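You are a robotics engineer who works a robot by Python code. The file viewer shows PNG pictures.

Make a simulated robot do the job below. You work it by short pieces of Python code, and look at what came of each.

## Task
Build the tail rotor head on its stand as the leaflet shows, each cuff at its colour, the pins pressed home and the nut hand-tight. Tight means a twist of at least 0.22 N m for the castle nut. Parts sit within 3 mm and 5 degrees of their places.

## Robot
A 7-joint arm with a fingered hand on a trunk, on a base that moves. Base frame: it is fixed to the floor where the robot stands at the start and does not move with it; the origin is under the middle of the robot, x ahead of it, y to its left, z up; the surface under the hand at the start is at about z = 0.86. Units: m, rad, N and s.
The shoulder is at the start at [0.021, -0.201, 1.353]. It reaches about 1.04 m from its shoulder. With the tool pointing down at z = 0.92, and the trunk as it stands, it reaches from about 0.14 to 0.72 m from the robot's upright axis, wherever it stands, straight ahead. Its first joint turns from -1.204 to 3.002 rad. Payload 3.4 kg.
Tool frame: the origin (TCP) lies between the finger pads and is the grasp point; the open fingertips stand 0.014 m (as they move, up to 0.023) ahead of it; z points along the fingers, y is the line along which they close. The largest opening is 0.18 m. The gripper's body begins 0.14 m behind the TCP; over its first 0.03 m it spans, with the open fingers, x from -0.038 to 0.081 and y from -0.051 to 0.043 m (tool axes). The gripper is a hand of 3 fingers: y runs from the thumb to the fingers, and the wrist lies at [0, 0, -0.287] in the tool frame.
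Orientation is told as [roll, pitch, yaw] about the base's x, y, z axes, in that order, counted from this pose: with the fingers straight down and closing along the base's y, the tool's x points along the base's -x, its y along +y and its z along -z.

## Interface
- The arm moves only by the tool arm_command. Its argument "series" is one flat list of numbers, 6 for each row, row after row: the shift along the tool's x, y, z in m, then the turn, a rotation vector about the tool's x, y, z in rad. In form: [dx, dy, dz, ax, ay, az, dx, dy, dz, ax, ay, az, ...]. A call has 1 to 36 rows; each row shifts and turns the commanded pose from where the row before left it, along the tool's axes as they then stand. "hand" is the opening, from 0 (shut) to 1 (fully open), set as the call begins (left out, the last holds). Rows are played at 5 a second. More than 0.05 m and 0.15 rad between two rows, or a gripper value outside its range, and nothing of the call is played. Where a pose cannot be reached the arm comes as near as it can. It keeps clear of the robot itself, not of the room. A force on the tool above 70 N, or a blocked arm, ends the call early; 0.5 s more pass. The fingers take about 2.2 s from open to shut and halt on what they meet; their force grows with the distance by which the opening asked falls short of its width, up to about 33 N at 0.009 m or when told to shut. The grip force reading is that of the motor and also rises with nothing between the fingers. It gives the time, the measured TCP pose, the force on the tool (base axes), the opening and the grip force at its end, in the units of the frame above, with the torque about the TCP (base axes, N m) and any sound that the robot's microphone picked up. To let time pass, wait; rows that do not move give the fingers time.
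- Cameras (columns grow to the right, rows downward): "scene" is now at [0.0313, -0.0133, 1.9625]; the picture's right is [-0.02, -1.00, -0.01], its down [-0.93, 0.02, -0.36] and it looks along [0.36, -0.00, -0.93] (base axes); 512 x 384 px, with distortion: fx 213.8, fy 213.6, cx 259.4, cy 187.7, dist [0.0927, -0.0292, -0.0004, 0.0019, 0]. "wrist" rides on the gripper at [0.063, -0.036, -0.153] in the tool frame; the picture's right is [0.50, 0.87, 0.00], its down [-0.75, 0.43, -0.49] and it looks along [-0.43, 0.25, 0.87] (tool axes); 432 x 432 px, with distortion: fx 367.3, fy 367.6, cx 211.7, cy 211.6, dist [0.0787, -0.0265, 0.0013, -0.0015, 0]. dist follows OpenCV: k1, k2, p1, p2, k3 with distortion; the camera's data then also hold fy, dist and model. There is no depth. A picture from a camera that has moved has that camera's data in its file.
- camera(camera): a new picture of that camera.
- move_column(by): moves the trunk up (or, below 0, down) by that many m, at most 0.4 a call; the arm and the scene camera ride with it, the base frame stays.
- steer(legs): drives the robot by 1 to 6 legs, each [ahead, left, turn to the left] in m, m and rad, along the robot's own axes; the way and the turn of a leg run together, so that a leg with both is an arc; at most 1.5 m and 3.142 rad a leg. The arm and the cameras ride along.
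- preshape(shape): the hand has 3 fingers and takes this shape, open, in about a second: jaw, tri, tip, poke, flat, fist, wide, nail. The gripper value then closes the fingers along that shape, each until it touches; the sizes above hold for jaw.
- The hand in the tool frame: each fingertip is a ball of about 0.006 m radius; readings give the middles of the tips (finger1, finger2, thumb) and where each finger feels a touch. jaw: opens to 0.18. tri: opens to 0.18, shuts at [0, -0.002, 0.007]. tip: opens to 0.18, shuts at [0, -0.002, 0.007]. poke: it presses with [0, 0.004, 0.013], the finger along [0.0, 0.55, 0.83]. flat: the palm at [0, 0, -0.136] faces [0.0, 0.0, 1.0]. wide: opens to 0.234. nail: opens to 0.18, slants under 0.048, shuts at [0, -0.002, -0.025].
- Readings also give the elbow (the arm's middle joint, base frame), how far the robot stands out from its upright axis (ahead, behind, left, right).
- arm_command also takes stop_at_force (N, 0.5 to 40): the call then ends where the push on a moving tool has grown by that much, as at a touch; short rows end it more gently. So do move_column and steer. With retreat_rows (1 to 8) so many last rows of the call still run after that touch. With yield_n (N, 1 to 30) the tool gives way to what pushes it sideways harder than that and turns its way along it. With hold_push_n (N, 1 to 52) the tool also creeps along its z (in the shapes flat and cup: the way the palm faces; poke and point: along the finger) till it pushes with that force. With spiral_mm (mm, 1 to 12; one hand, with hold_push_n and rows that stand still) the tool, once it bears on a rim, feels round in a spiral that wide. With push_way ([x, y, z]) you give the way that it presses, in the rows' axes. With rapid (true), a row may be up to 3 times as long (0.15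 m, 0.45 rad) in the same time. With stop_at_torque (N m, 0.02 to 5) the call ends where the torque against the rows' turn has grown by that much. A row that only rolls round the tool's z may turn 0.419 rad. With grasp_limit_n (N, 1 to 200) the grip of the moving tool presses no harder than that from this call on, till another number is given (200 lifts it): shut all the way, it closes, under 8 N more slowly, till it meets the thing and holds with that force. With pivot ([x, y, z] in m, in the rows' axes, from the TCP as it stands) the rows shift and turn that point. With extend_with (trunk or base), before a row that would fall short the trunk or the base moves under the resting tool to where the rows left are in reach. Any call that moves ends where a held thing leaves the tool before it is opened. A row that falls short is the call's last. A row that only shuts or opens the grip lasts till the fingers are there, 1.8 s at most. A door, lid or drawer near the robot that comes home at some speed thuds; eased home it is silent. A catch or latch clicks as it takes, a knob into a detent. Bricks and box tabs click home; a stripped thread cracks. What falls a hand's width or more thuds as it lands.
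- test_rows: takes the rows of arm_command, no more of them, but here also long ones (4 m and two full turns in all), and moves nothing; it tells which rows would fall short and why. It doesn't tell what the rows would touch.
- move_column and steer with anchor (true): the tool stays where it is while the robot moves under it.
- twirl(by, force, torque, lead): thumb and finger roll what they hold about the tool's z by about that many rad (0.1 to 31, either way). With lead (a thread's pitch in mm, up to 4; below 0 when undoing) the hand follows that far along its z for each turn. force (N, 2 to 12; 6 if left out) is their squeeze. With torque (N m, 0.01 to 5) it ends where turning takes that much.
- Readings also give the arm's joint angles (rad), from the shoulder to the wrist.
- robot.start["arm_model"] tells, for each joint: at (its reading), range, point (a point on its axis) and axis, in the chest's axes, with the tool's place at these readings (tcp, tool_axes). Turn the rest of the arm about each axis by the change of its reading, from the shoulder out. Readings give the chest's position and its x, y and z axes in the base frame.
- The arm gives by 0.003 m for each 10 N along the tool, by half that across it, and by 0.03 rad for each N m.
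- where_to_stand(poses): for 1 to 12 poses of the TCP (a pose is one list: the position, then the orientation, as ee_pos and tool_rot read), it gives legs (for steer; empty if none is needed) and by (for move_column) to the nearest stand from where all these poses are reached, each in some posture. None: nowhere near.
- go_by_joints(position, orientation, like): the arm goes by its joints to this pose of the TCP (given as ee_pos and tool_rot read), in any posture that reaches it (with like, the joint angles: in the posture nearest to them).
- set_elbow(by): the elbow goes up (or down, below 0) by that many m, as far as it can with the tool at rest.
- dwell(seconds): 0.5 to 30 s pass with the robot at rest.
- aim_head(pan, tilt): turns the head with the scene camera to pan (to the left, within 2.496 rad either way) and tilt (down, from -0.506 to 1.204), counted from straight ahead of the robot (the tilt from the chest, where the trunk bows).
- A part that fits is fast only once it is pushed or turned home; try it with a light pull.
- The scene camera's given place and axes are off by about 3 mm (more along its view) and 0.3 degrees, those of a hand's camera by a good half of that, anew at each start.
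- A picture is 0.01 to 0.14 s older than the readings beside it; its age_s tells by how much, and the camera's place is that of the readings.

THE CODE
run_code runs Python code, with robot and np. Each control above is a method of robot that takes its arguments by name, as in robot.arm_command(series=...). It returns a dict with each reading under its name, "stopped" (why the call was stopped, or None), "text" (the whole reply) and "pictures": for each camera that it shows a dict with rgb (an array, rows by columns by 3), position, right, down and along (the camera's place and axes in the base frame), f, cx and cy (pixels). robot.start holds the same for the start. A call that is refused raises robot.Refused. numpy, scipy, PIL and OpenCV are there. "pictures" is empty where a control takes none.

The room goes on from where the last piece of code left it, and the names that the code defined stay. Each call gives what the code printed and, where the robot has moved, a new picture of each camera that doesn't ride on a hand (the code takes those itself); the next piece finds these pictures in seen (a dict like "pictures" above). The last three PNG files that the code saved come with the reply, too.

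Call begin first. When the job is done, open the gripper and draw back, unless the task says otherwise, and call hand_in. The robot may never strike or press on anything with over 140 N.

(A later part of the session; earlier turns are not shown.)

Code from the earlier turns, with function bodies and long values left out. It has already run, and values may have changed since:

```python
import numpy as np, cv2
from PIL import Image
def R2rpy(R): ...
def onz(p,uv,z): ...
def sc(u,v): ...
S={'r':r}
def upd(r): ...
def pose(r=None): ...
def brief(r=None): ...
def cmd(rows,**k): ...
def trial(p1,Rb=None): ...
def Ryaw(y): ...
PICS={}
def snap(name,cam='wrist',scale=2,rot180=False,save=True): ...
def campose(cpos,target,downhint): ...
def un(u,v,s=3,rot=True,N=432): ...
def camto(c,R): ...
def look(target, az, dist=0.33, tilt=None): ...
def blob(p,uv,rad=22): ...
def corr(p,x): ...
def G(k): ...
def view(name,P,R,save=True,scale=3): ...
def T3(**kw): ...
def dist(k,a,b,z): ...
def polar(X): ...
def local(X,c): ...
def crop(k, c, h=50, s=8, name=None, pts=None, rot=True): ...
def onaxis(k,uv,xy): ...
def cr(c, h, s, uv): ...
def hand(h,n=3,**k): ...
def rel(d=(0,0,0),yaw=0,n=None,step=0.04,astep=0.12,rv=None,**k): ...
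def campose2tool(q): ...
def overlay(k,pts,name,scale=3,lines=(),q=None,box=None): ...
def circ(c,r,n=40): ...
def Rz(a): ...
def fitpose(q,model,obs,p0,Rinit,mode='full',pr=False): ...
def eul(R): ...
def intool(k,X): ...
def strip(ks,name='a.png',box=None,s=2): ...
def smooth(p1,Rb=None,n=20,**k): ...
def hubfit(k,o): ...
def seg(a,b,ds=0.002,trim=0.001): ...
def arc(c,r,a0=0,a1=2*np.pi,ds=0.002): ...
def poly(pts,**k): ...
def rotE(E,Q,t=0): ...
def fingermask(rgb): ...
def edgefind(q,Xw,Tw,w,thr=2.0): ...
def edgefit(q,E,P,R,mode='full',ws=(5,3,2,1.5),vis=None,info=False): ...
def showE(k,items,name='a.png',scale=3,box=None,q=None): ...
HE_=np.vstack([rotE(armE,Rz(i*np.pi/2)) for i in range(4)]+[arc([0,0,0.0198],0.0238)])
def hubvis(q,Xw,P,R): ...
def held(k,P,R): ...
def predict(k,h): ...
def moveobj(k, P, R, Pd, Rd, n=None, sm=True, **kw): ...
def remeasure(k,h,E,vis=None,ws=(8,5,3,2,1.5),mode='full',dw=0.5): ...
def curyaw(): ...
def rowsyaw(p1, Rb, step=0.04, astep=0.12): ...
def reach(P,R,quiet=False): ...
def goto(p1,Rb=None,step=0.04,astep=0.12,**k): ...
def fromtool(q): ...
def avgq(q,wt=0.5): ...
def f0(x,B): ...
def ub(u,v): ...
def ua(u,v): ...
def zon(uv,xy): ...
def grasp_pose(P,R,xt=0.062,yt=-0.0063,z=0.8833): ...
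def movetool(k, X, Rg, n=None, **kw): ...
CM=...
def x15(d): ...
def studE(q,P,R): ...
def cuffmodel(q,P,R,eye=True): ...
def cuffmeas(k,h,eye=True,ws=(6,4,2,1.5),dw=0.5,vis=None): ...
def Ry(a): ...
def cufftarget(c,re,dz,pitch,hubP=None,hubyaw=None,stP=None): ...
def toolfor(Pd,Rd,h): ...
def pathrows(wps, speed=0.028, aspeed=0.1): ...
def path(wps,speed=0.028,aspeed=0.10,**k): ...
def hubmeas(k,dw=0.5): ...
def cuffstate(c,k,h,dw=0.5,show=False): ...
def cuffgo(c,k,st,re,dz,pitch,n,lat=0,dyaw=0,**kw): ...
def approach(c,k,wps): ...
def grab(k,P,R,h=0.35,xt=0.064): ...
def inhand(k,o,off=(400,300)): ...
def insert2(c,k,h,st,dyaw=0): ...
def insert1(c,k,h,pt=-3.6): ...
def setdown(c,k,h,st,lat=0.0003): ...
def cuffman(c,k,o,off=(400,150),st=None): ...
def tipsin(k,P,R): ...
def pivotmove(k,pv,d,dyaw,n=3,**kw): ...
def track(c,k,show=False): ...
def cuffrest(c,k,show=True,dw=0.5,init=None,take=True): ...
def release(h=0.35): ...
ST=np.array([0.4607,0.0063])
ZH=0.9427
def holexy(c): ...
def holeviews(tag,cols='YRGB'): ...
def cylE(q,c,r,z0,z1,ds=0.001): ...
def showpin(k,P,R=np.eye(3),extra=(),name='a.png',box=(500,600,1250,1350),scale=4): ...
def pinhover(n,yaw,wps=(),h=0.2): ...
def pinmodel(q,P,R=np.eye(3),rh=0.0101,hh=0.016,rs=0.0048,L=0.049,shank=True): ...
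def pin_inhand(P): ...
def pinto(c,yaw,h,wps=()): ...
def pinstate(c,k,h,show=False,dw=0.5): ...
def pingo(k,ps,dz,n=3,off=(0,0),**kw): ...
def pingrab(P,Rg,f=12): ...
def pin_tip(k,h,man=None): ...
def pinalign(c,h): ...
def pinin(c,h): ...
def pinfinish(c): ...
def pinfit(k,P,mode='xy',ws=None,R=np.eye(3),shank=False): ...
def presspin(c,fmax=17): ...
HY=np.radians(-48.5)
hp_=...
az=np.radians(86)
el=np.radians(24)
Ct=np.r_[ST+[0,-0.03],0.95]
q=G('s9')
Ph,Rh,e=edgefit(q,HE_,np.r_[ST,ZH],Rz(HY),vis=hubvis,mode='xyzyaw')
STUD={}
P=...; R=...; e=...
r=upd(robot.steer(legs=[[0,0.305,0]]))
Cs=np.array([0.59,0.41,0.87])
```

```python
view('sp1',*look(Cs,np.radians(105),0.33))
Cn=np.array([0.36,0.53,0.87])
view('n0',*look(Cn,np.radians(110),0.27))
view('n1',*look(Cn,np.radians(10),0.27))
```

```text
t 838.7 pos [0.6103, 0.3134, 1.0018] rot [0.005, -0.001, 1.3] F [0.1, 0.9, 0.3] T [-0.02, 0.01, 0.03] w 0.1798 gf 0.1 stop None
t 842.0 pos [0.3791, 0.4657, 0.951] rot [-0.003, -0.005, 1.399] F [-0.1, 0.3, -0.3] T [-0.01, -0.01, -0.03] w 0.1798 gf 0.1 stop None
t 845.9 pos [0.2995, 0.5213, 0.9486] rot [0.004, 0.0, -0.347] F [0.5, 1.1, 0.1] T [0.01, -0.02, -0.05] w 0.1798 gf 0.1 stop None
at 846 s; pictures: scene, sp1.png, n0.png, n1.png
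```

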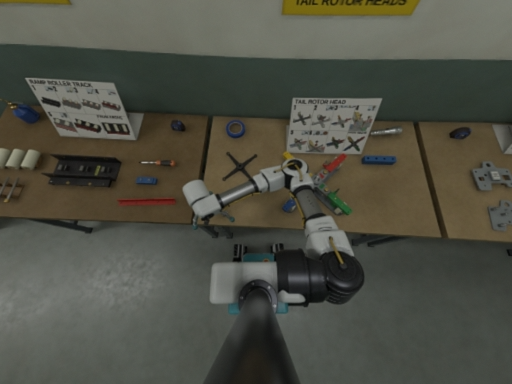

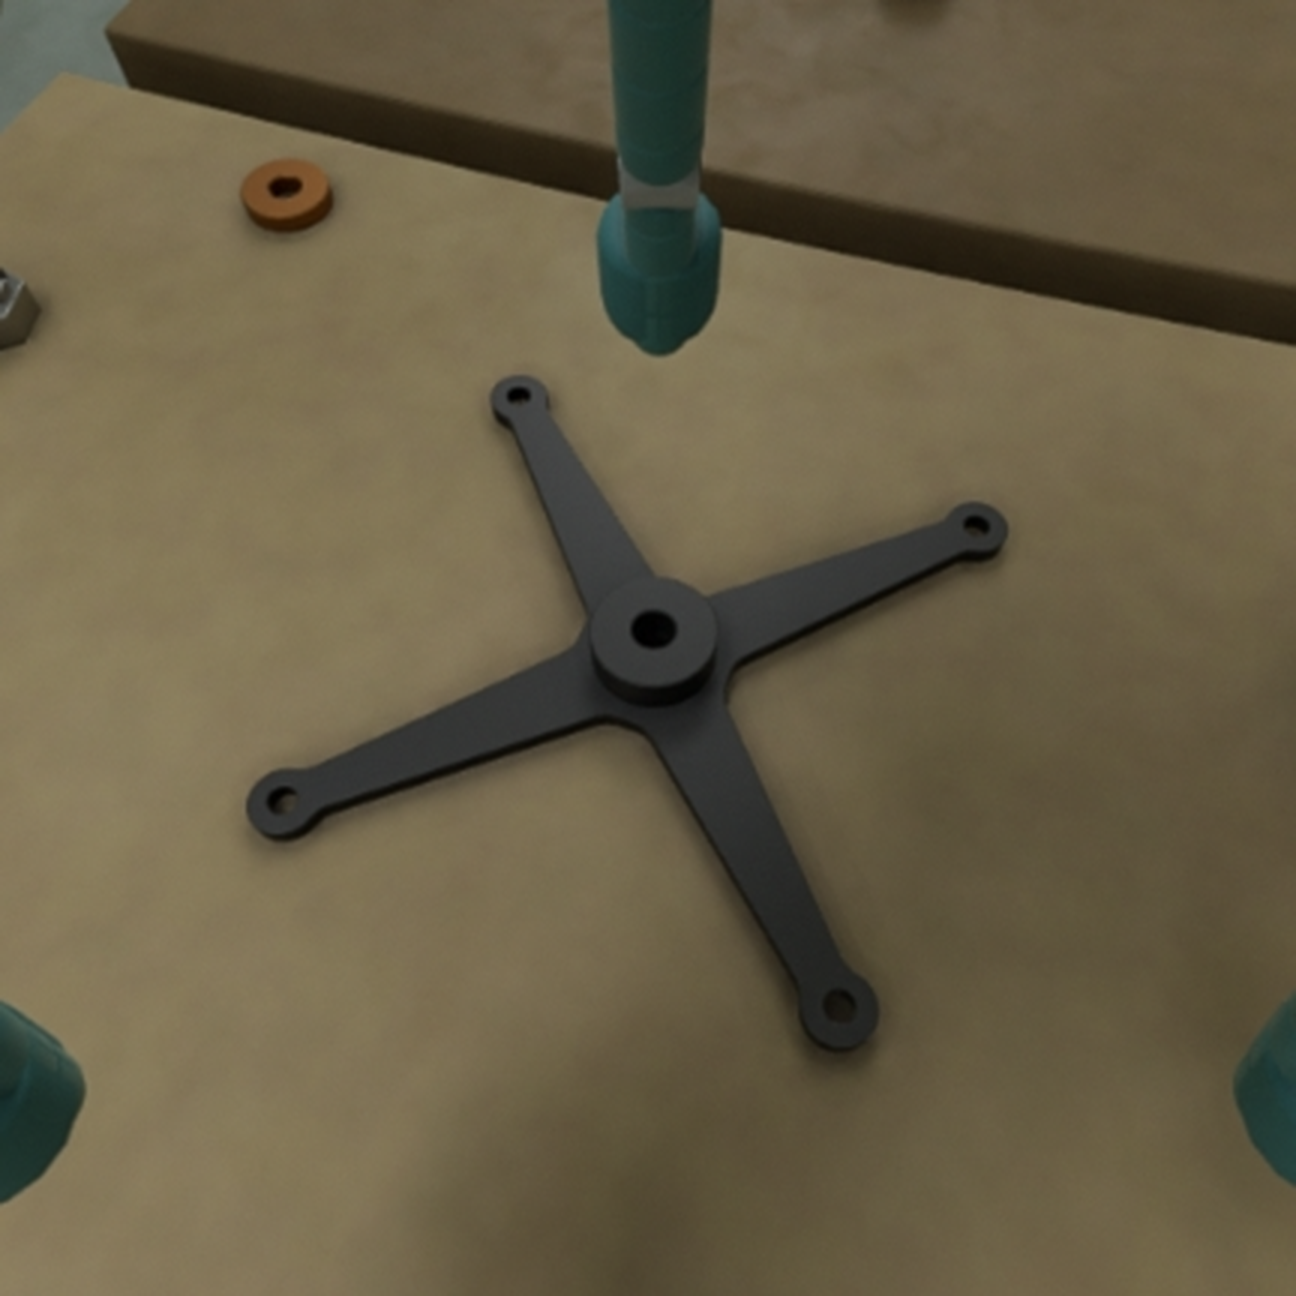

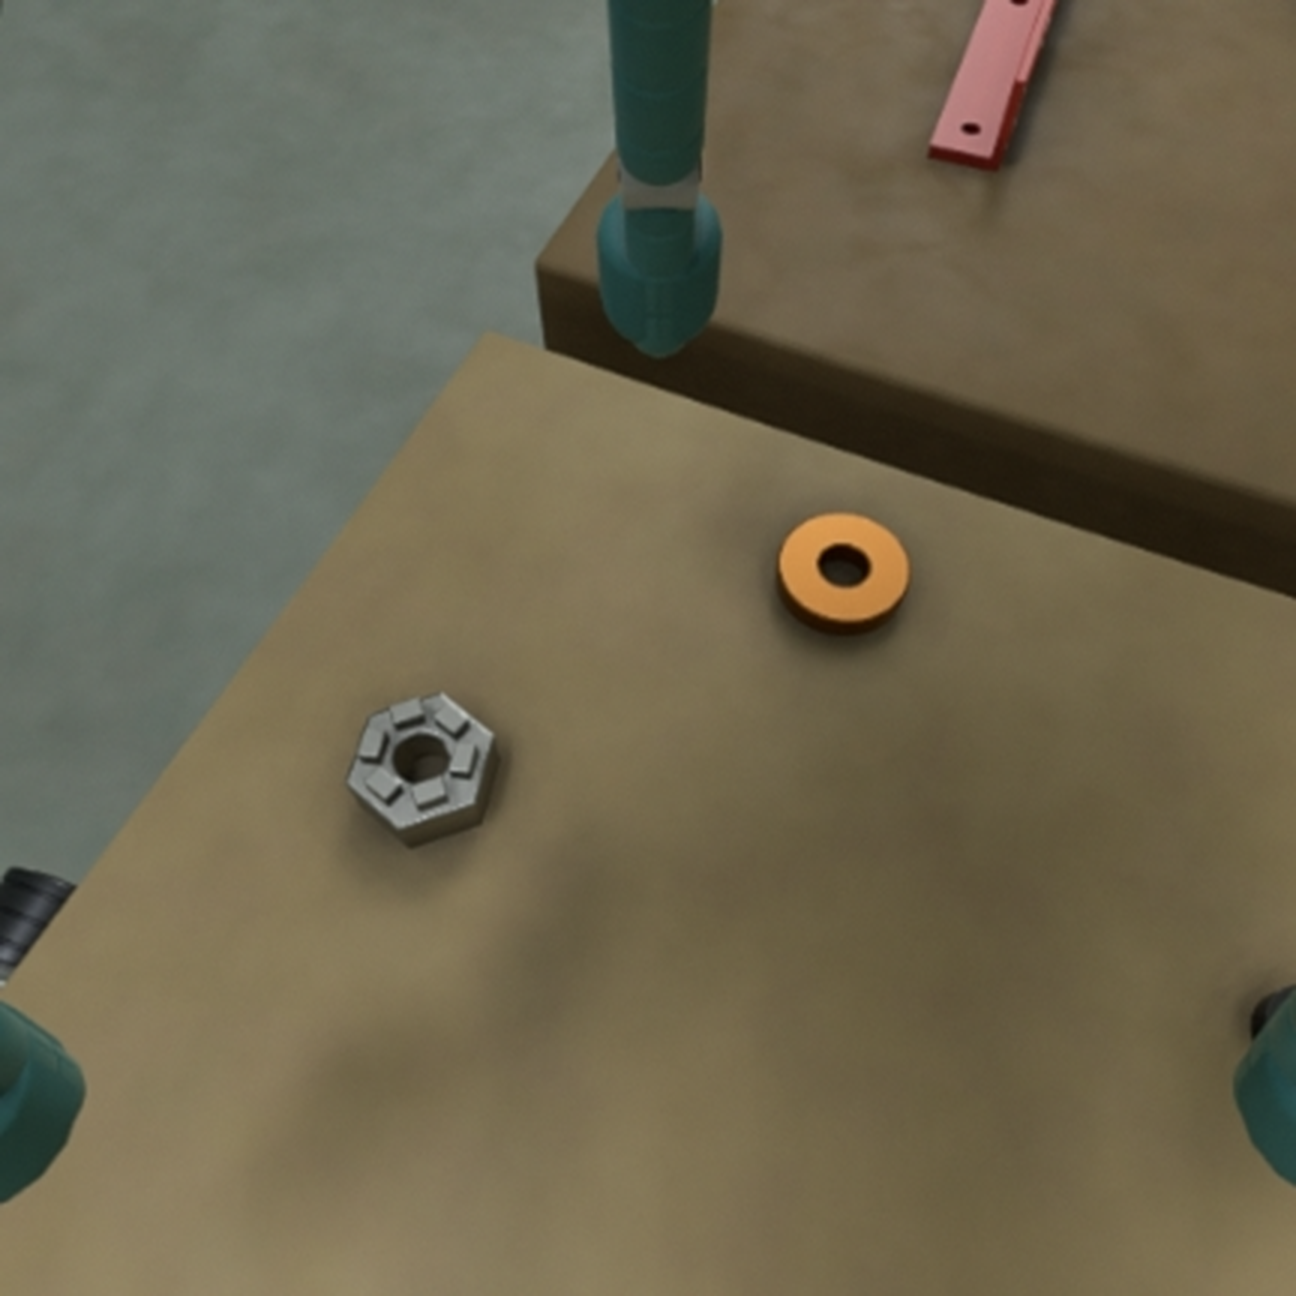

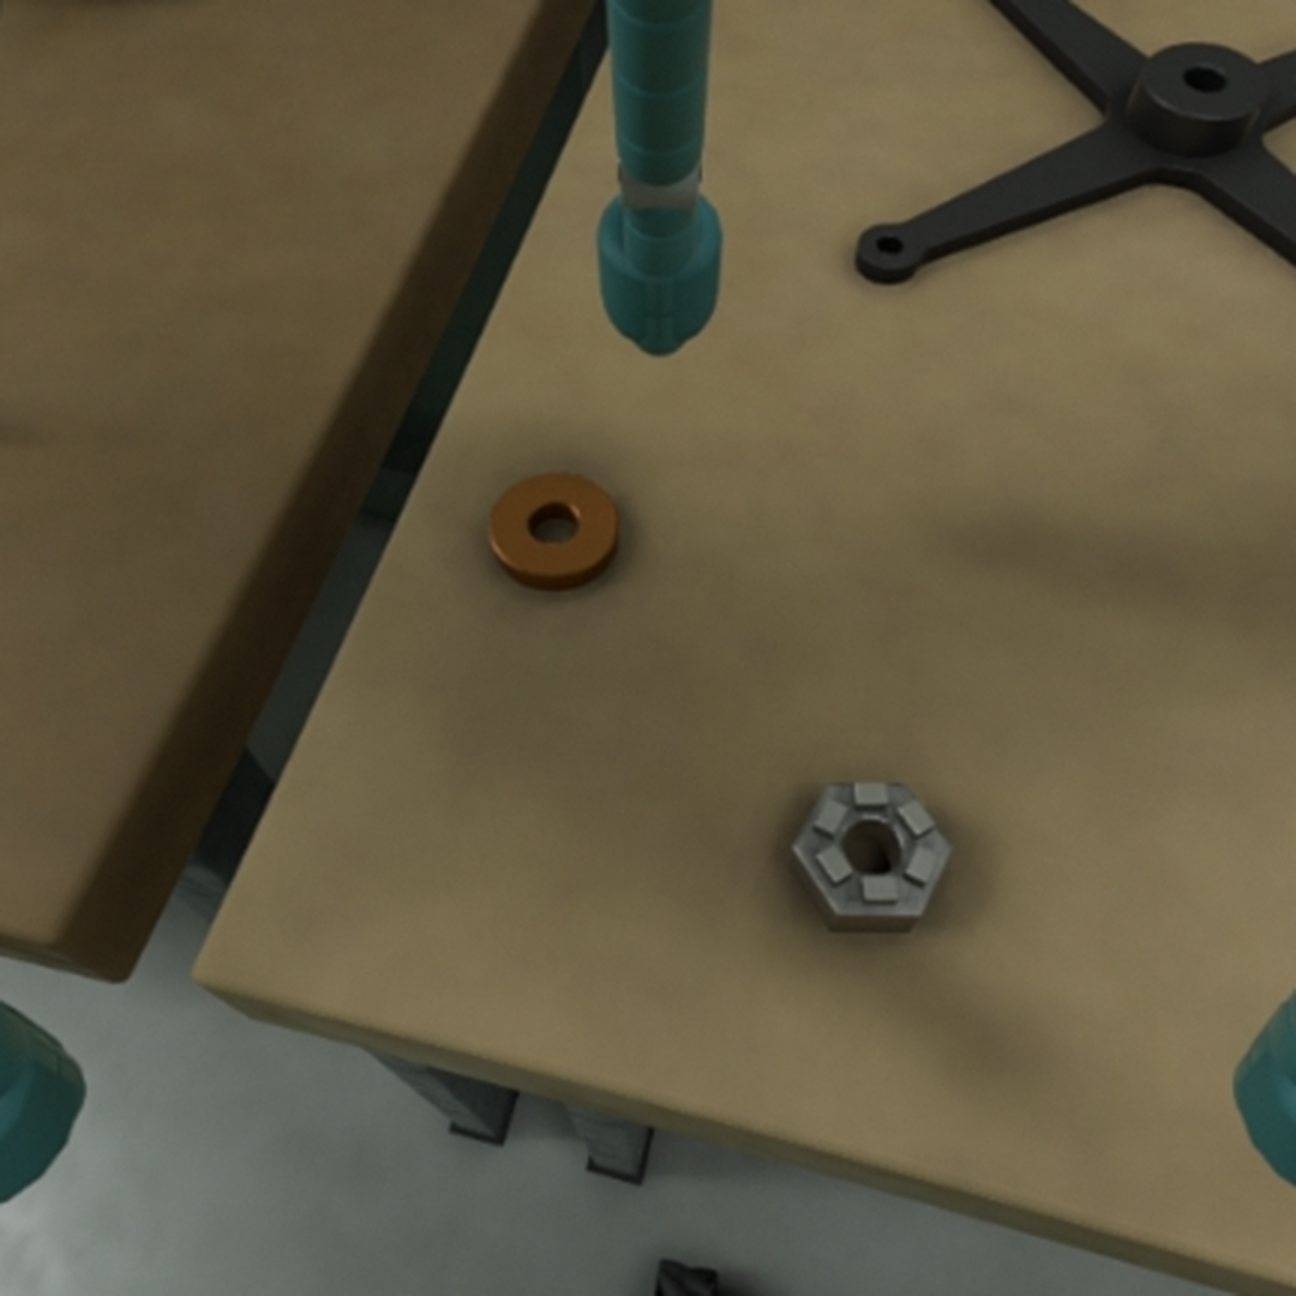

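```python
sp={}
for n,o in dict(c=dict(sp0=(653,651),sp1=(654,628),n1=(1205,78)),a=dict(sp0=(548,401),sp1=(975,525)),b=dict(sp0=(269,793),sp1=(518,394),n1=(889,244)),d=dict(sp0=(802,1055),sp1=(283,800)),e=dict(sp0=(999,570),sp1=(839,1005))).items():
    sp[n],res=T3(**o);print(n,sp[n],res)
sc_=np.mean([sp[k] for k in 'abde'],0);print(sc_)
for k in 'abde': d=sp[k]-sc_;print(np.hypot(*d[:2]),np.degrees(np.arctan2(d[1],d[0])))
print('boss d',dist('sp0',(587,655),(720,655),sp['c'][2]),'bore',dist('sp0',(631,651),(675,651),sp['c'][2]),'hole',dist('sp0',(784,1055),(820,1055),sc_[2]),'ring',dist('sp0',(763,1058),(843,1058),sc_[2]))
W,res=T3(n0=(844,565),n1=(553.5,522));print('washer',W,res,dist('n0',(779,567),(910,567),W[2]),dist('n0',(817,565),(871,565),W[2]))
Nn,res=T3(n0=(421,759),n1=(871,848));print('nut',Nn,res)
for a_,b_ in [((494,734),(829,783)),((443,693),(792,847)),((348,782),(920,915))]: pass
for uv in [(792,847),(829,783),(904,783),(951,849),(920,915),(834,915)]:
    X=onz(G('n1'),un(*uv),Nn[2]);d=X-Nn;print(np.round(np.hypot(*d[:2]),4),np.round(np.degrees(np.arctan2(d[1],d[0])),1))
X=onz(G('n1'),un(920,915),Nn[2]);print('nut bottom',onaxis('n1',un(911,932),X[:2]))
X=onz(G('n0'),un(399,830),Nn[2]);print('nut bottom',onaxis('n0',un(411,847),X[:2]))
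print('nut bore',dist('n1',(839,848),(903,848),Nn[2]),'castle',T3(n0=(464,756),n1=(871,793)),T3(n0=(374,745),n1=(880,888)))
print('other bench corner',T3(n0=(538,262),n1=(60,945)),'this corner',T3(n0=(491,331),n1=(193,975)))
```

```text
c [0.5849 0.3991 0.8819] [[4.6, 2.5], [1.8, -4.5], [-1.2, 1.0]]
a [0.6712 0.4667 0.8739] [[1.7, 2.5], [1.9, -2.7]]
b [0.5132 0.4883 0.8674] [[4.3, 2.8], [1.3, -3.6], [-0.8, 0.3]]
d [0.4963 0.3269 0.8717] [[4.1, 4.5], [4.0, -3.7]]
e [0.6543 0.31   0.8721] [[3.2, 3.3], [3.5, -4.5]]
[0.5838 0.398  0.8713]
0.11122473303420219 38.164932183091636
0.11461860106058355 128.00443929886947
0.11266401090377051 -140.90184260896748
0.11278857384582072 -51.27460440427993
boss d 0.03819985886930631 bore 0.012667432027122562 hole 0.008751251975488396 ring 0.019417957949202178
washer [0.3936 0.5677 0.8676] [[0.7, -0.7], [0.6, 0.7]] 0.033863920510320146 0.013977108398937196
nut [0.3166 0.4787 0.872 ] [[0.8, -0.6], [0.8, 0.7]]
0.0167 101.2
0.0165 36.8
0.0175 -22.1
0.0177 -81.8
0.0178 -138.4
0.0176 160.3
nut bottom [0.303  0.4665 0.8602]
nut bottom [0.3203 0.4625 0.8603]
nut bore 0.013875180287246104 castle (array([0.3272, 0.4806, 0.8774]), [[1.1, -0.8], [1.1, 0.9]]) (array([0.3065, 0.4768, 0.8761]), [[0.9, -0.6], [0.9, 0.8]])
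other bench corner (array([0.2699, 0.6518, 0.8579]), [[1.3, -1.5], [2.1, 2.1]]) this corner (array([0.268 , 0.6204, 0.8575]), [[0.9, -0.9], [1.2, 1.3]])
at 846 s; pictures: none, as the robot has not moved
```

```python
spE=np.vstack([rotE(np.vstack([arc([0.1148,0,0],0.0044,ds=0.001),arc([0.1148,0,0],0.0098,-2.2,2.2,ds=0.0015)]),Rz(i*np.pi/2)) for i in range(4)]+[arc([0,0,0.0145],0.0192),arc([0,0,0.0145],0.0066,ds=0.001)])
SPM={str(i):Rz(i*np.pi/2)@[0.1148,0,0] for i in range(4)};SPM['c']=np.array([0,0,0.0145])
for k,o in [('sp0',{'c':(653,651),'0':(548,401),'1':(269,793),'2':(802,1055),'3':(999,570)}),('sp1',{'c':(654,628),'0':(975,525),'1':(518,394),'2':(283,800),'3':(839,1005)})]:
    P,R,e=fitpose(G(k),SPM,o,sc_,Rz(np.radians(38.5)),mode='xyzyaw',pr=True);print(P,eul(R),e)
Psp=np.array([0.586,0.399,0.8675]);Rsp=Rz(np.radians(38.5));Rg=Ryaw(np.radians(-36.5))
rel([0,0,0.06],n=2)
path([(Psp+[0,0,0.13],Rg),(Psp+[0,0,0.06],Rg)],hand=0.33);upd(robot.dwell(seconds=0.5));snap('k0',save=False);brief();print(S['r']['robot x, y, heading'])
P,R,e=edgefit(G('k0'),spE,Psp,Rsp,mode='xyzyaw',ws=(10,6,4,2,1.5));print(P,eul(R),e);showE('k0',[(spE,P,R)])
```

```text
{'c': [0.2, 0.2], '0': [0.1, -0.8], '1': [-0.0, 0.3], '2': [0.1, -0.2], '3': [-0.3, 0.4]}
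[0.5848 0.3951 0.8659] [ 0.      0.     38.8645] 0.31752052915105516
{'c': [0.3, 0.0], '0': [-0.3, 0.2], '1': [-0.0, -0.4], '2': [0.0, 0.1], '3': [-0.0, 0.0]}
[0.5847 0.4047 0.866 ] [ 0.      0.     38.9556] 0.20370965865353938
t 851.8 pos [0.5833, 0.4, 0.9266] rot [0.0, -0.003, -0.635] F [0.0, 0.5, -0.5] T [-0.01, 0.02, 0.0] w 0.0598 gf 0.1 stop None
[-0.0051, 0.3074, -0.0]
[0.5845 0.4017 0.8671] [ 0.      0.     38.8124] (168, 205, 0.26)
at 852 s; pictures: scene, a.png
```

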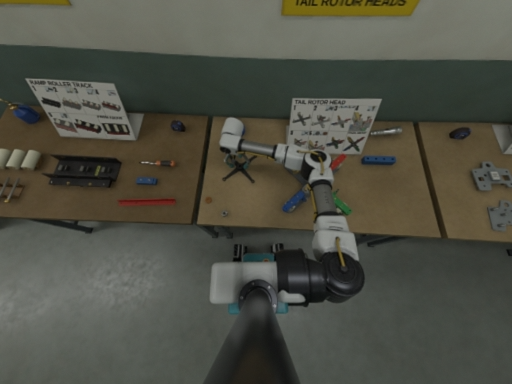

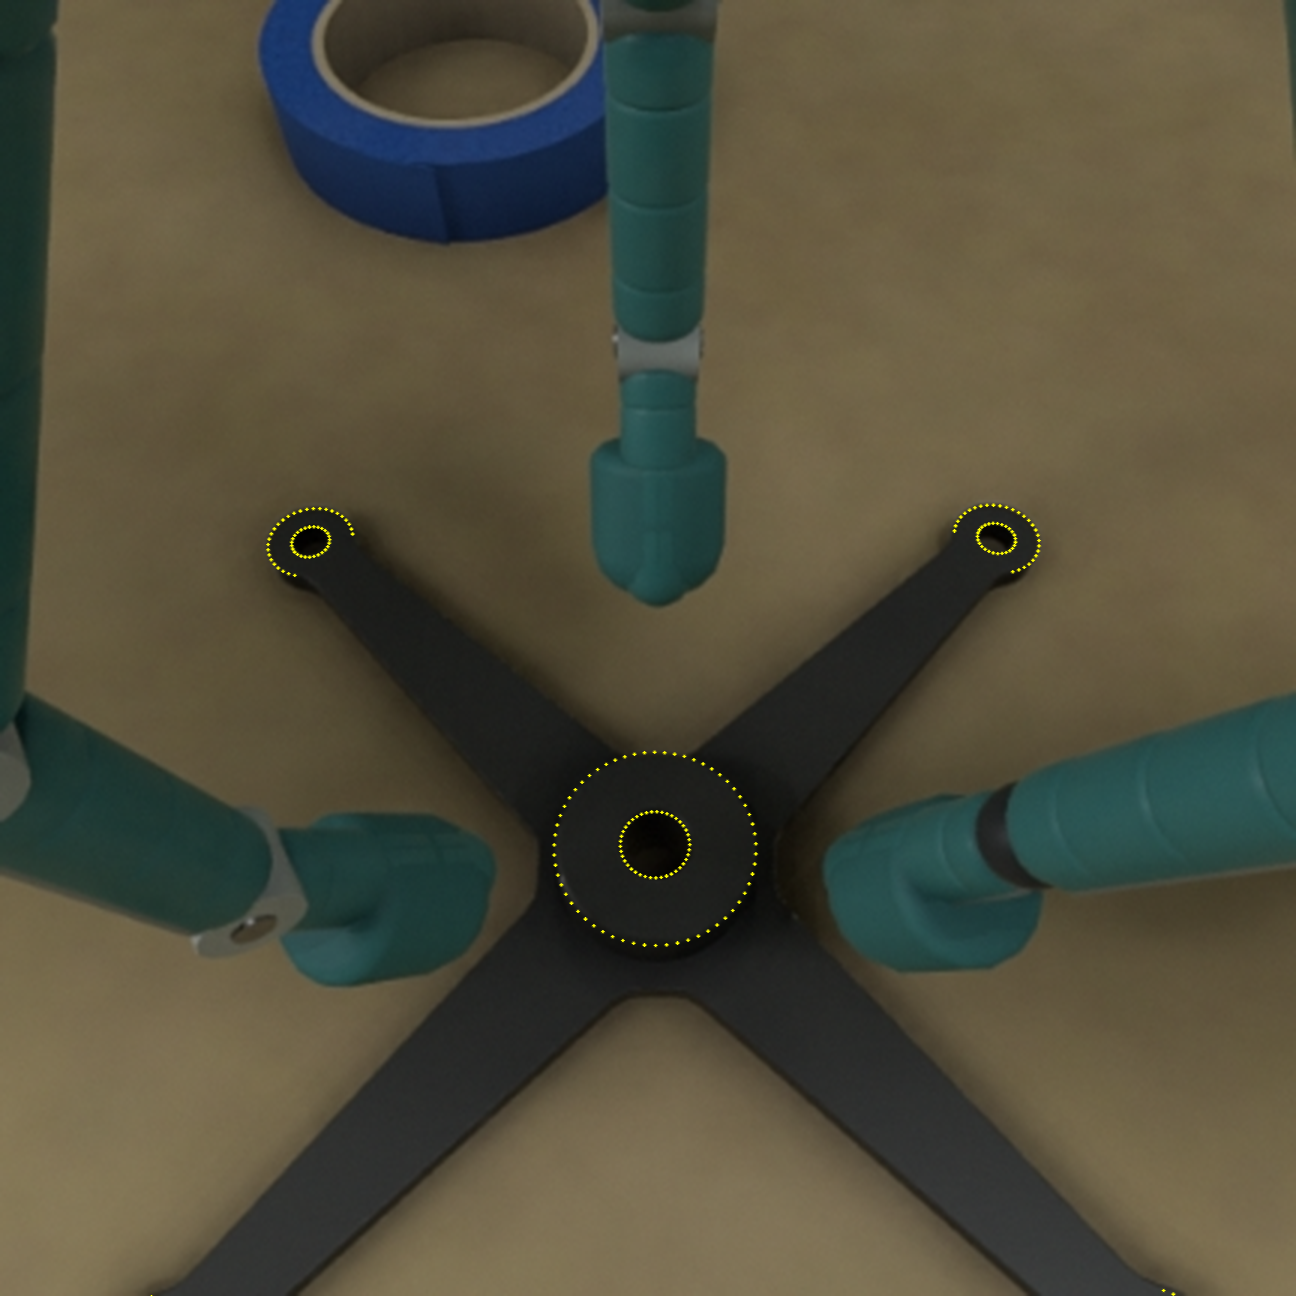

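```python
q=G('k0')
for uv in [(530,910),(350,1107),(190,1286),(790,920),(1120,1268),(600,742),(365,552),(950,550),(705,745)]: 
    d=R.T@(onz(q,un(*uv),P[2])-P);print(np.round(np.sort(abs(d[:2]))[::-1],4),end=' ')
def spmodel(q,P,R,th=0.0062):
    o=R.T@(np.array(q['position'])-P);Es=[spE]
    for i in range(4):
        Q=Rz(i*np.pi/2)
        for s_ in(1,-1):
            a=np.array([0.035,s_*0.0122,0]);b=np.array([0.100,s_*0.0063,0]);n=np.array([0.09,s_,0])
            z=-th if (Q.T@o-(a+b)/2)@n>0 else 0
            Es.append(rotE(seg(a+[0,0,z],b+[0,0,z],ds=0.003),Q))
    return np.vstack(Es)
showE('k0',[(spmodel(q,P,R),P,R)],name='b.png',scale=2)
P2,R2,e=edgefit(q,spmodel(q,P,R),P,R,ws=(3,2,1.5));print(P2,eul(R2),e)
X=P+[0,0,0.0145+0.0016]
r=movetool('k0',X+[0,0,0.008],Rg,n=5,stop_at_force=2.5)
upd(robot.dwell(seconds=0.5));snap('k1',save=False);q=G('k1');P,R,e=edgefit(q,spmodel(q,P,R),P,R,mode='xyzyaw',ws=(8,5,3,2,1.5));print(P,eul(R),e,intool('k1',P))
r=movetool('k1',P+[0,0,0.0161],Rg,n=3,stop_at_force=2.5);r=upd(robot.dwell(seconds=0.5));brief();print(r['mean force'],r.get('touch'))
```

```text
[0.0233 0.0117] [0.0698 0.0081] [0.1045 0.005 ] [0.0262 0.0114] [0.1031 0.006 ] [0.0282 0.0118] [0.1033 0.0072] [0.1045 0.0055] [0.0271 0.0117] [0.5847 0.4016 0.8665] [-0.1829 -0.2492 38.8629] (260, 369, 0.34)
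[0.5841 0.4009 0.8662] [ 0.     0.    38.995] (220, 353, 0.42) [-0.0002  0.0004  0.0241]
t 855.7 pos [0.5855, 0.4019, 0.8823] rot [-0.006, 0.006, -0.637] F [-1.1, -0.3, -0.7] T [0.0, 0.03, -0.01] w 0.0598 gf 0.1 stop None
[-0.28, -0.18, 0.12] None
at 856 s; pictures: scene, b.png
```

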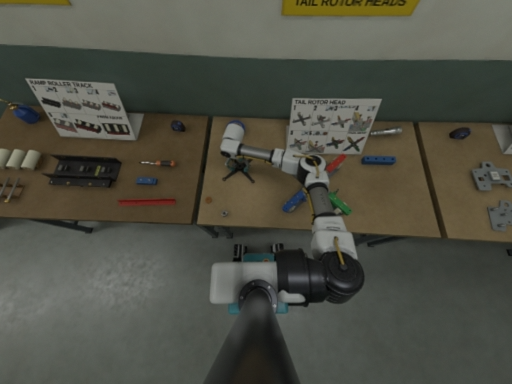

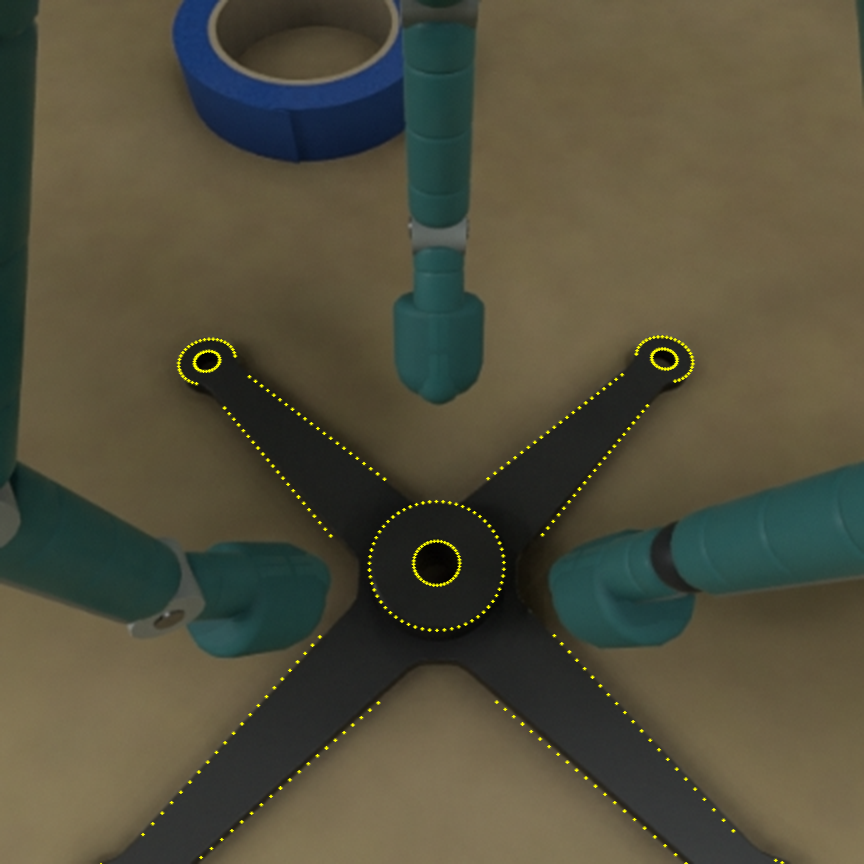

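```python
def spmodel(q,P,R,th=0.0058):
    o=R.T@(np.array(q['position'])-P);Es=[spE]
    for i in range(4):
        Q=Rz(i*np.pi/2)
        for s_ in(1,-1):
            a=np.array([0.035,s_*0.0111,0]);b=np.array([0.100,s_*0.0059,0]);n=np.array([0.08,s_,0])
            z=-th if (Q.T@o-(a+b)/2)@n>0 else 0
            Es.append(rotE(seg(a+[0,0,z],b+[0,0,z],ds=0.003),Q))
    return np.vstack(Es)
def spmeas(k,h,ws=(8,5,3,2,1.5),dw=0.5,mode='full'):
    if dw: upd(robot.dwell(seconds=dw));snap(k,save=False)
    q=G(k);P,R=predict(k,h);P,R,e=edgefit(q,spmodel(q,P,R),P,R,ws=ws,mode=mode);P,R,e=edgefit(q,spmodel(q,P,R),P,R,ws=(2,1.5),mode=mode)
    h=held(k,P,R);print(k,P,np.round(eul(R),2),e,'in hand',h[0],np.round(eul(h[1]),2));return P,R,h
snap('k2',save=False);q=G('k2');P,R,e=edgefit(q,spmodel(q,P,R),P,R,mode='xyzyaw',ws=(8,5,3,2,1.5));hs=held('k2',P,R);print(P,e,hs[0])
r=hand(0.0,n=10,grasp_limit_n=16);print(r['fingertips'],r.get('touch'),r['gripper_force'])
P,R,hs=spmeas('k3',hs)
rel([0,0,0.008],n=6);smooth(pose()[0]+[0,0,0.02],n=6)
P,R,hs=spmeas('k4',hs,dw=1.5);print(S['r']['mean force'],S['r']['fingertips'],S['r'].get('touch'))
showE('k4',[(spmodel(G('k4'),P,R),P,R)],scale=2)
```

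```text
[0.5843 0.4014 0.8668] (160, 289, 0.49) [ 0.0002 -0.001   0.0158]
[[0.0182, 0.0115, 0.0069], [-0.0191, 0.0113, 0.0076], [-0.0003, -0.0222, 0.0059]] [[0.0148, 0.01, 0.007], [-0.016, 0.0094, 0.0073], [-0.001, -0.0182, 0.0062]] 16.2
k3 [0.5848 0.4022 0.8683] [ 0.53  0.48 38.23] (159, 254, 0.4) in hand [ 0.0003 -0.0001  0.0139] [-179.77   -0.11  105.41]
k4 [0.587  0.4029 0.8959] [ 0.72 -0.11 39.43] (178, 289, 0.41) in hand [-0.0012  0.0001  0.0158] [-179.6     0.62  104.17]
[-0.03, -0.18, -2.1] [[0.0174, 0.0136, 0.0075], [-0.018, 0.0123, 0.0076], [0.0003, -0.0213, 0.0062]] [[0.0148, 0.0116, 0.0077], [-0.0152, 0.0097, 0.0074], [-0.0009, -0.0178, 0.0058]]
at 864 s; pictures: scene, a.png
```

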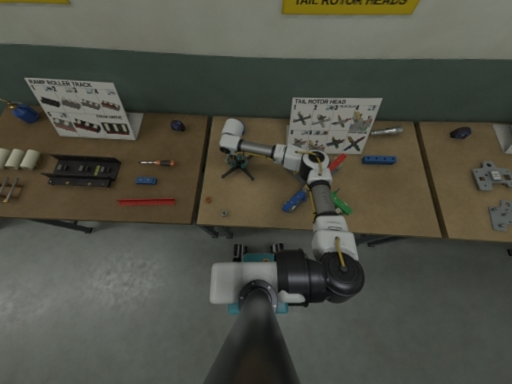

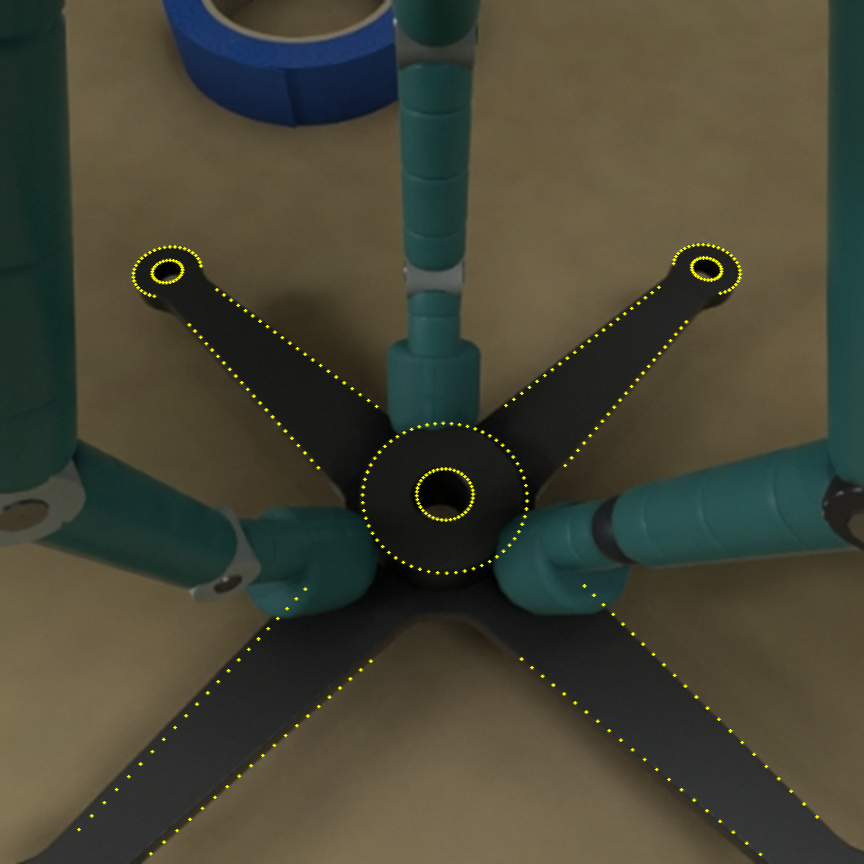

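```python
def bright(k,name='a.png',scale=3,box=None,g=0.5):
    a=(255*(PICS[k]['rgb']/255.)**g).astype(np.uint8);im=Image.fromarray(a).rotate(180).resize((432*scale,432*scale),Image.LANCZOS)
    if box: im=im.crop(box)
    im.save(name)
bright('k4',box=(0,300,1296,1296))
```

```text
at 864 s; pictures: a.png
```

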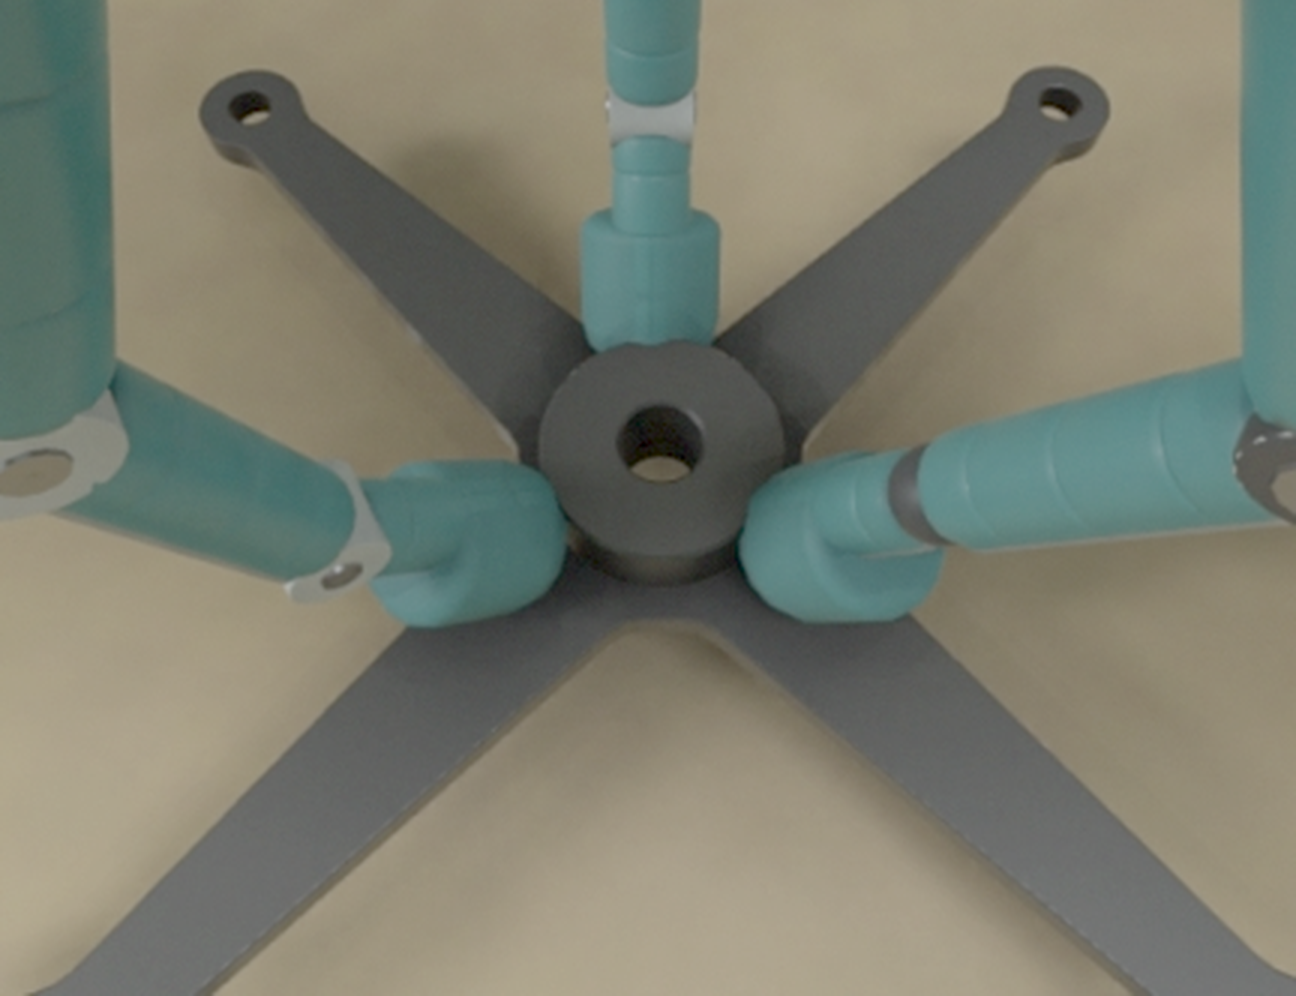

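```python
def spmodel(q=None,P=None,R=None):
    return np.vstack([spE]+[rotE(seg([0.035,s_*0.0111,0],[0.100,s_*0.0059,0],ds=0.003),Rz(i*np.pi/2)) for i in range(4) for s_ in(1,-1)])
P,R,e=fitpose(G('k4'),SPM,{'c':(661,742),'0':(250,406),'3':(1060,402)},P,Rz(np.radians(39)),mode='xyzyaw',pr=True)
hs=held('k4',P,R);P,R,hs=spmeas('k4',hs,dw=0,ws=(4,3,2))
showE('k4',[(spmodel(),P,R)],scale=2,name='b.png')
SAZ=np.radians(59.32);ST=np.array([0.4603,0.0063]);HY=np.radians(-48.7)
X,Rt=toolfor(np.r_[ST,1.0059+0.006+0.014],Rz(SAZ),hs);print(X,R2rpy(Rt))
smooth(np.r_[pose()[0][:2],1.06],n=16)
smooth(np.r_[X[:2],1.06],Rt,n=30);brief()
P,R,hs=spmeas('k5',hs,ws=(5,3,2))
q=G('k5');Ph,Rh,e=edgefit(q,HE_,np.r_[ST,ZH],Rz(HY),vis=hubvis,mode='xyzyaw',ws=(8,5,3,2,1.5));print(Ph,eul(Rh),e)
showE('k5',[(spmodel(),P,R),(HE_,Ph,Rh)])
```

```text
{'c': [0.2, -0.1], '0': [-0.2, -0.2], '3': [-0.1, 0.3]}
k4 [0.587  0.4041 0.8957] [ 0.22  0.11 38.96] (152, 281, 0.48) in hand [-0.0005  0.001   0.016 ] [179.91   0.4  104.64]
[0.4596 0.0055 1.0419] [-0.0063  0.0034 -0.28  ]
t 875.1 pos [0.4603, 0.0058, 1.0603] rot [-0.01, 0.002, -0.283] F [0.3, -0.5, -2.2] T [-0.01, 0.01, 0.04] w 0.035 gf 16.1 stop None
k5 [0.4633 0.0057 1.0395] [-2.55 -2.59 60.83] (82, 163, 0.58) in hand [-0.0027 -0.0002  0.0205] [177.56   3.12 103.06]
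[0.4597 0.0061 0.9412] [  0.       0.     -48.7273] (92, 113, 0.2)
at 876 s; pictures: scene, b.png, a.png
```

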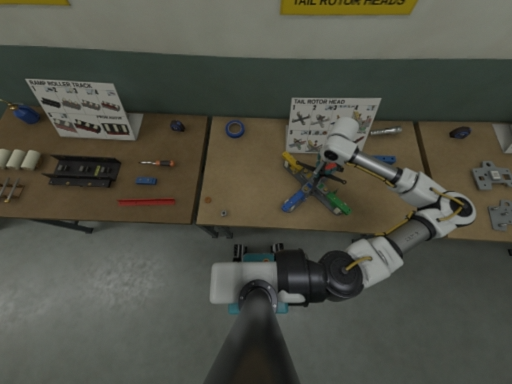

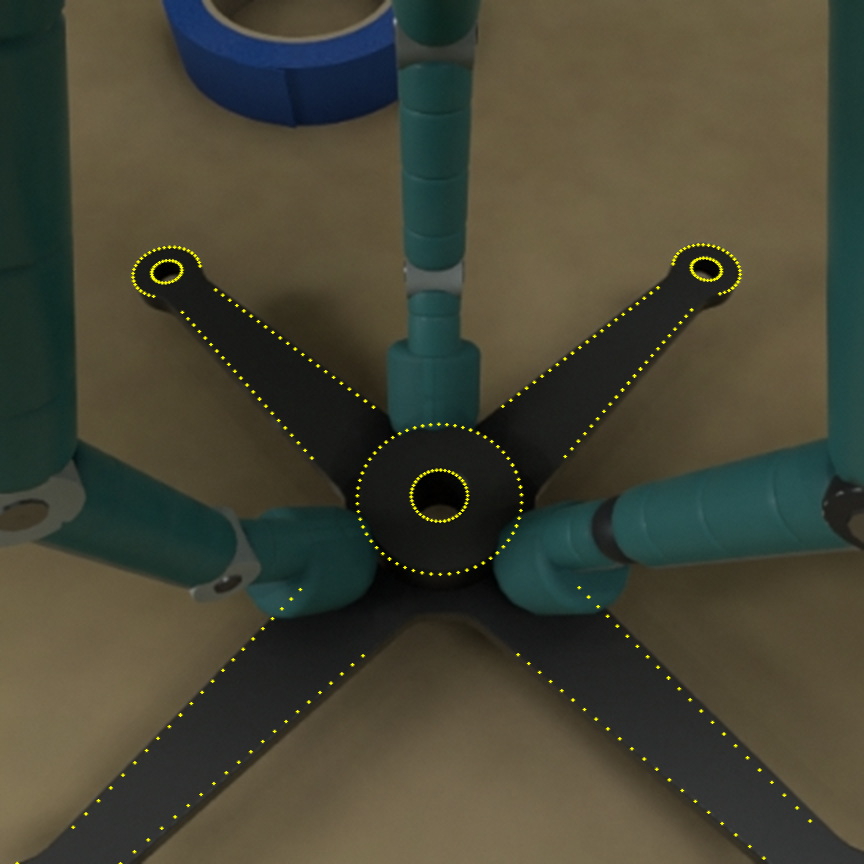

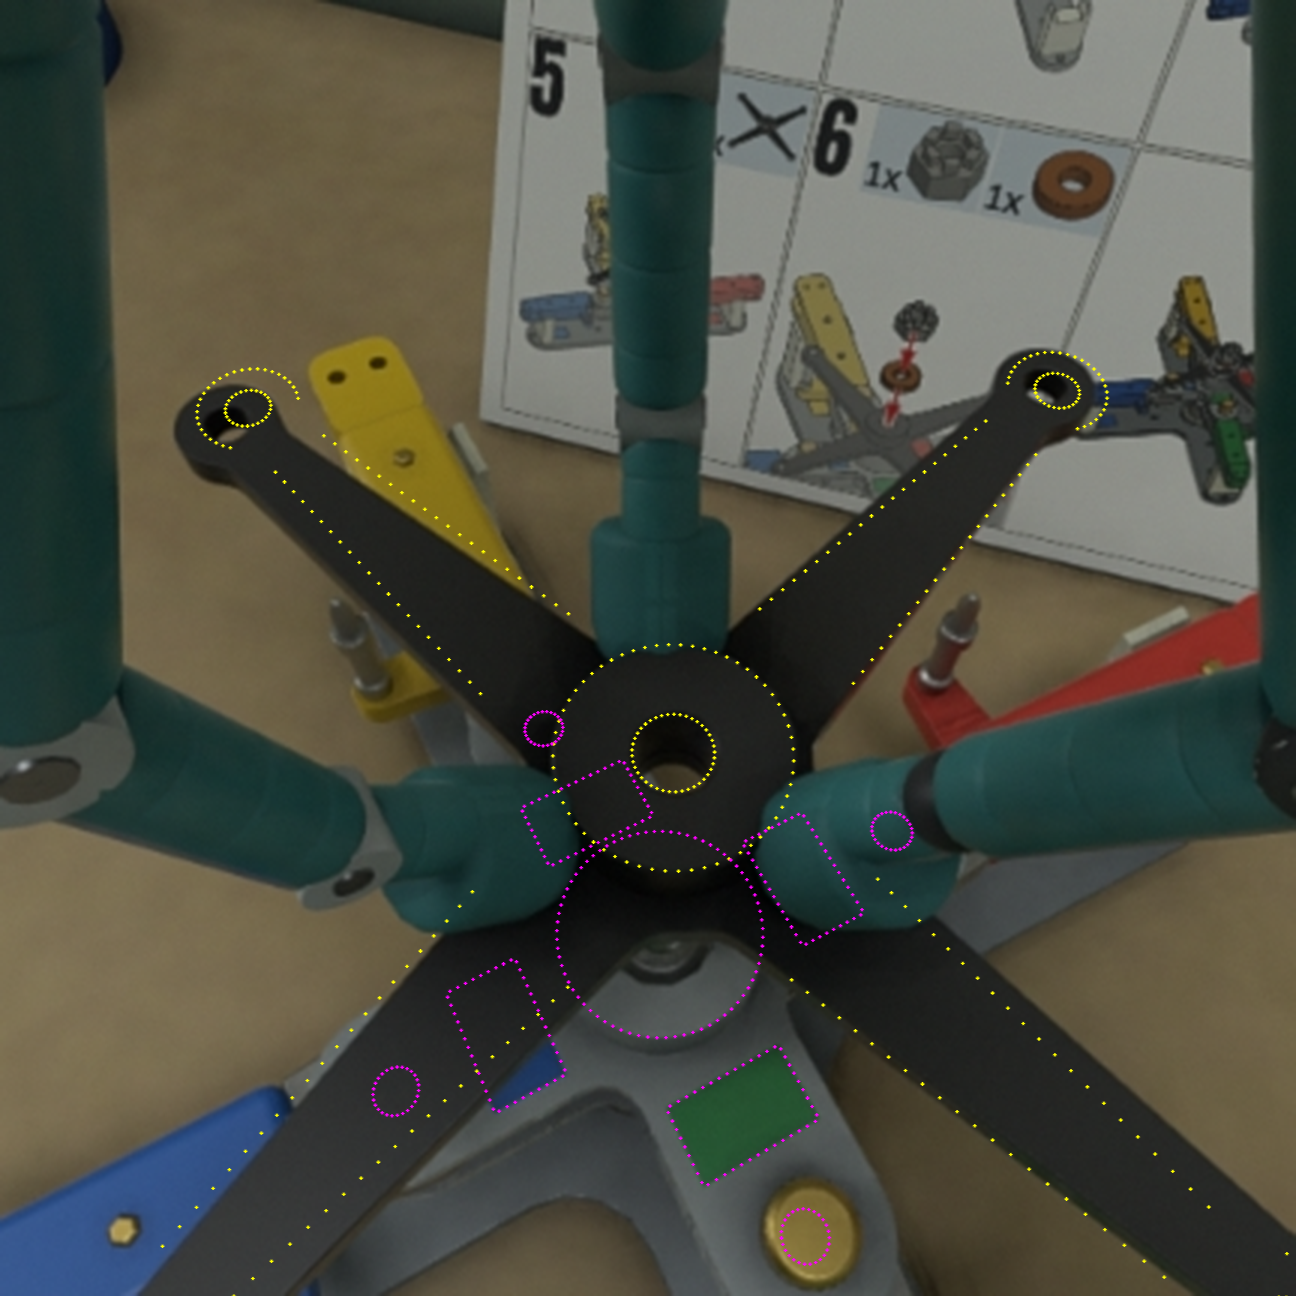

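```python
P,R,e=fitpose(q,SPM,{'c':(673,748),'0':(224,424),'3':(1043,385)},P,Rz(SAZ+0.06),mode='xyzyaw',pr=True);print(P,eul(R))
hs=held('k5',P,R);P,R,hs=spmeas('k5',hs,dw=0,ws=(4,3,2));print(S['r']['fingertips'],S['r']['touch'])
q2=dict(q);q2['rgb']=(255*(q['rgb']/255.)**0.55).astype(np.uint8)
studs=lambda Ph:np.vstack([arc(STUD[c]+Ph,0.0016,ds=0.001) for c in 'RYBG']+[arc([Ph[0],Ph[1],Ph[2]+0.0633],0.005,ds=0.001)])
showE('k5',[(spmodel(),P,R),(studs(Ph),np.zeros(3),np.eye(3))],q=q2)
```

```text
{'c': [0.2, 0.3], '0': [0.1, -0.4], '3': [-0.3, -0.0]}
[0.4601 0.005  1.0465] [ 0.     0.    62.816]
k5 [0.4604 0.0054 1.0446] [-0.84 -0.73 62.51] (163, 258, 0.4) in hand [ 0.0001 -0.0013  0.0154] [179.25   1.26 101.38]
[[0.0171, 0.0096, 0.0058], [-0.0163, 0.0105, 0.0069], [-0.0001, -0.0231, 0.0062]] [[0.015, 0.0078, 0.0059], [-0.0149, 0.0078, 0.0056], [0.0004, -0.0192, 0.0063]]
at 876 s; pictures: a.png
```

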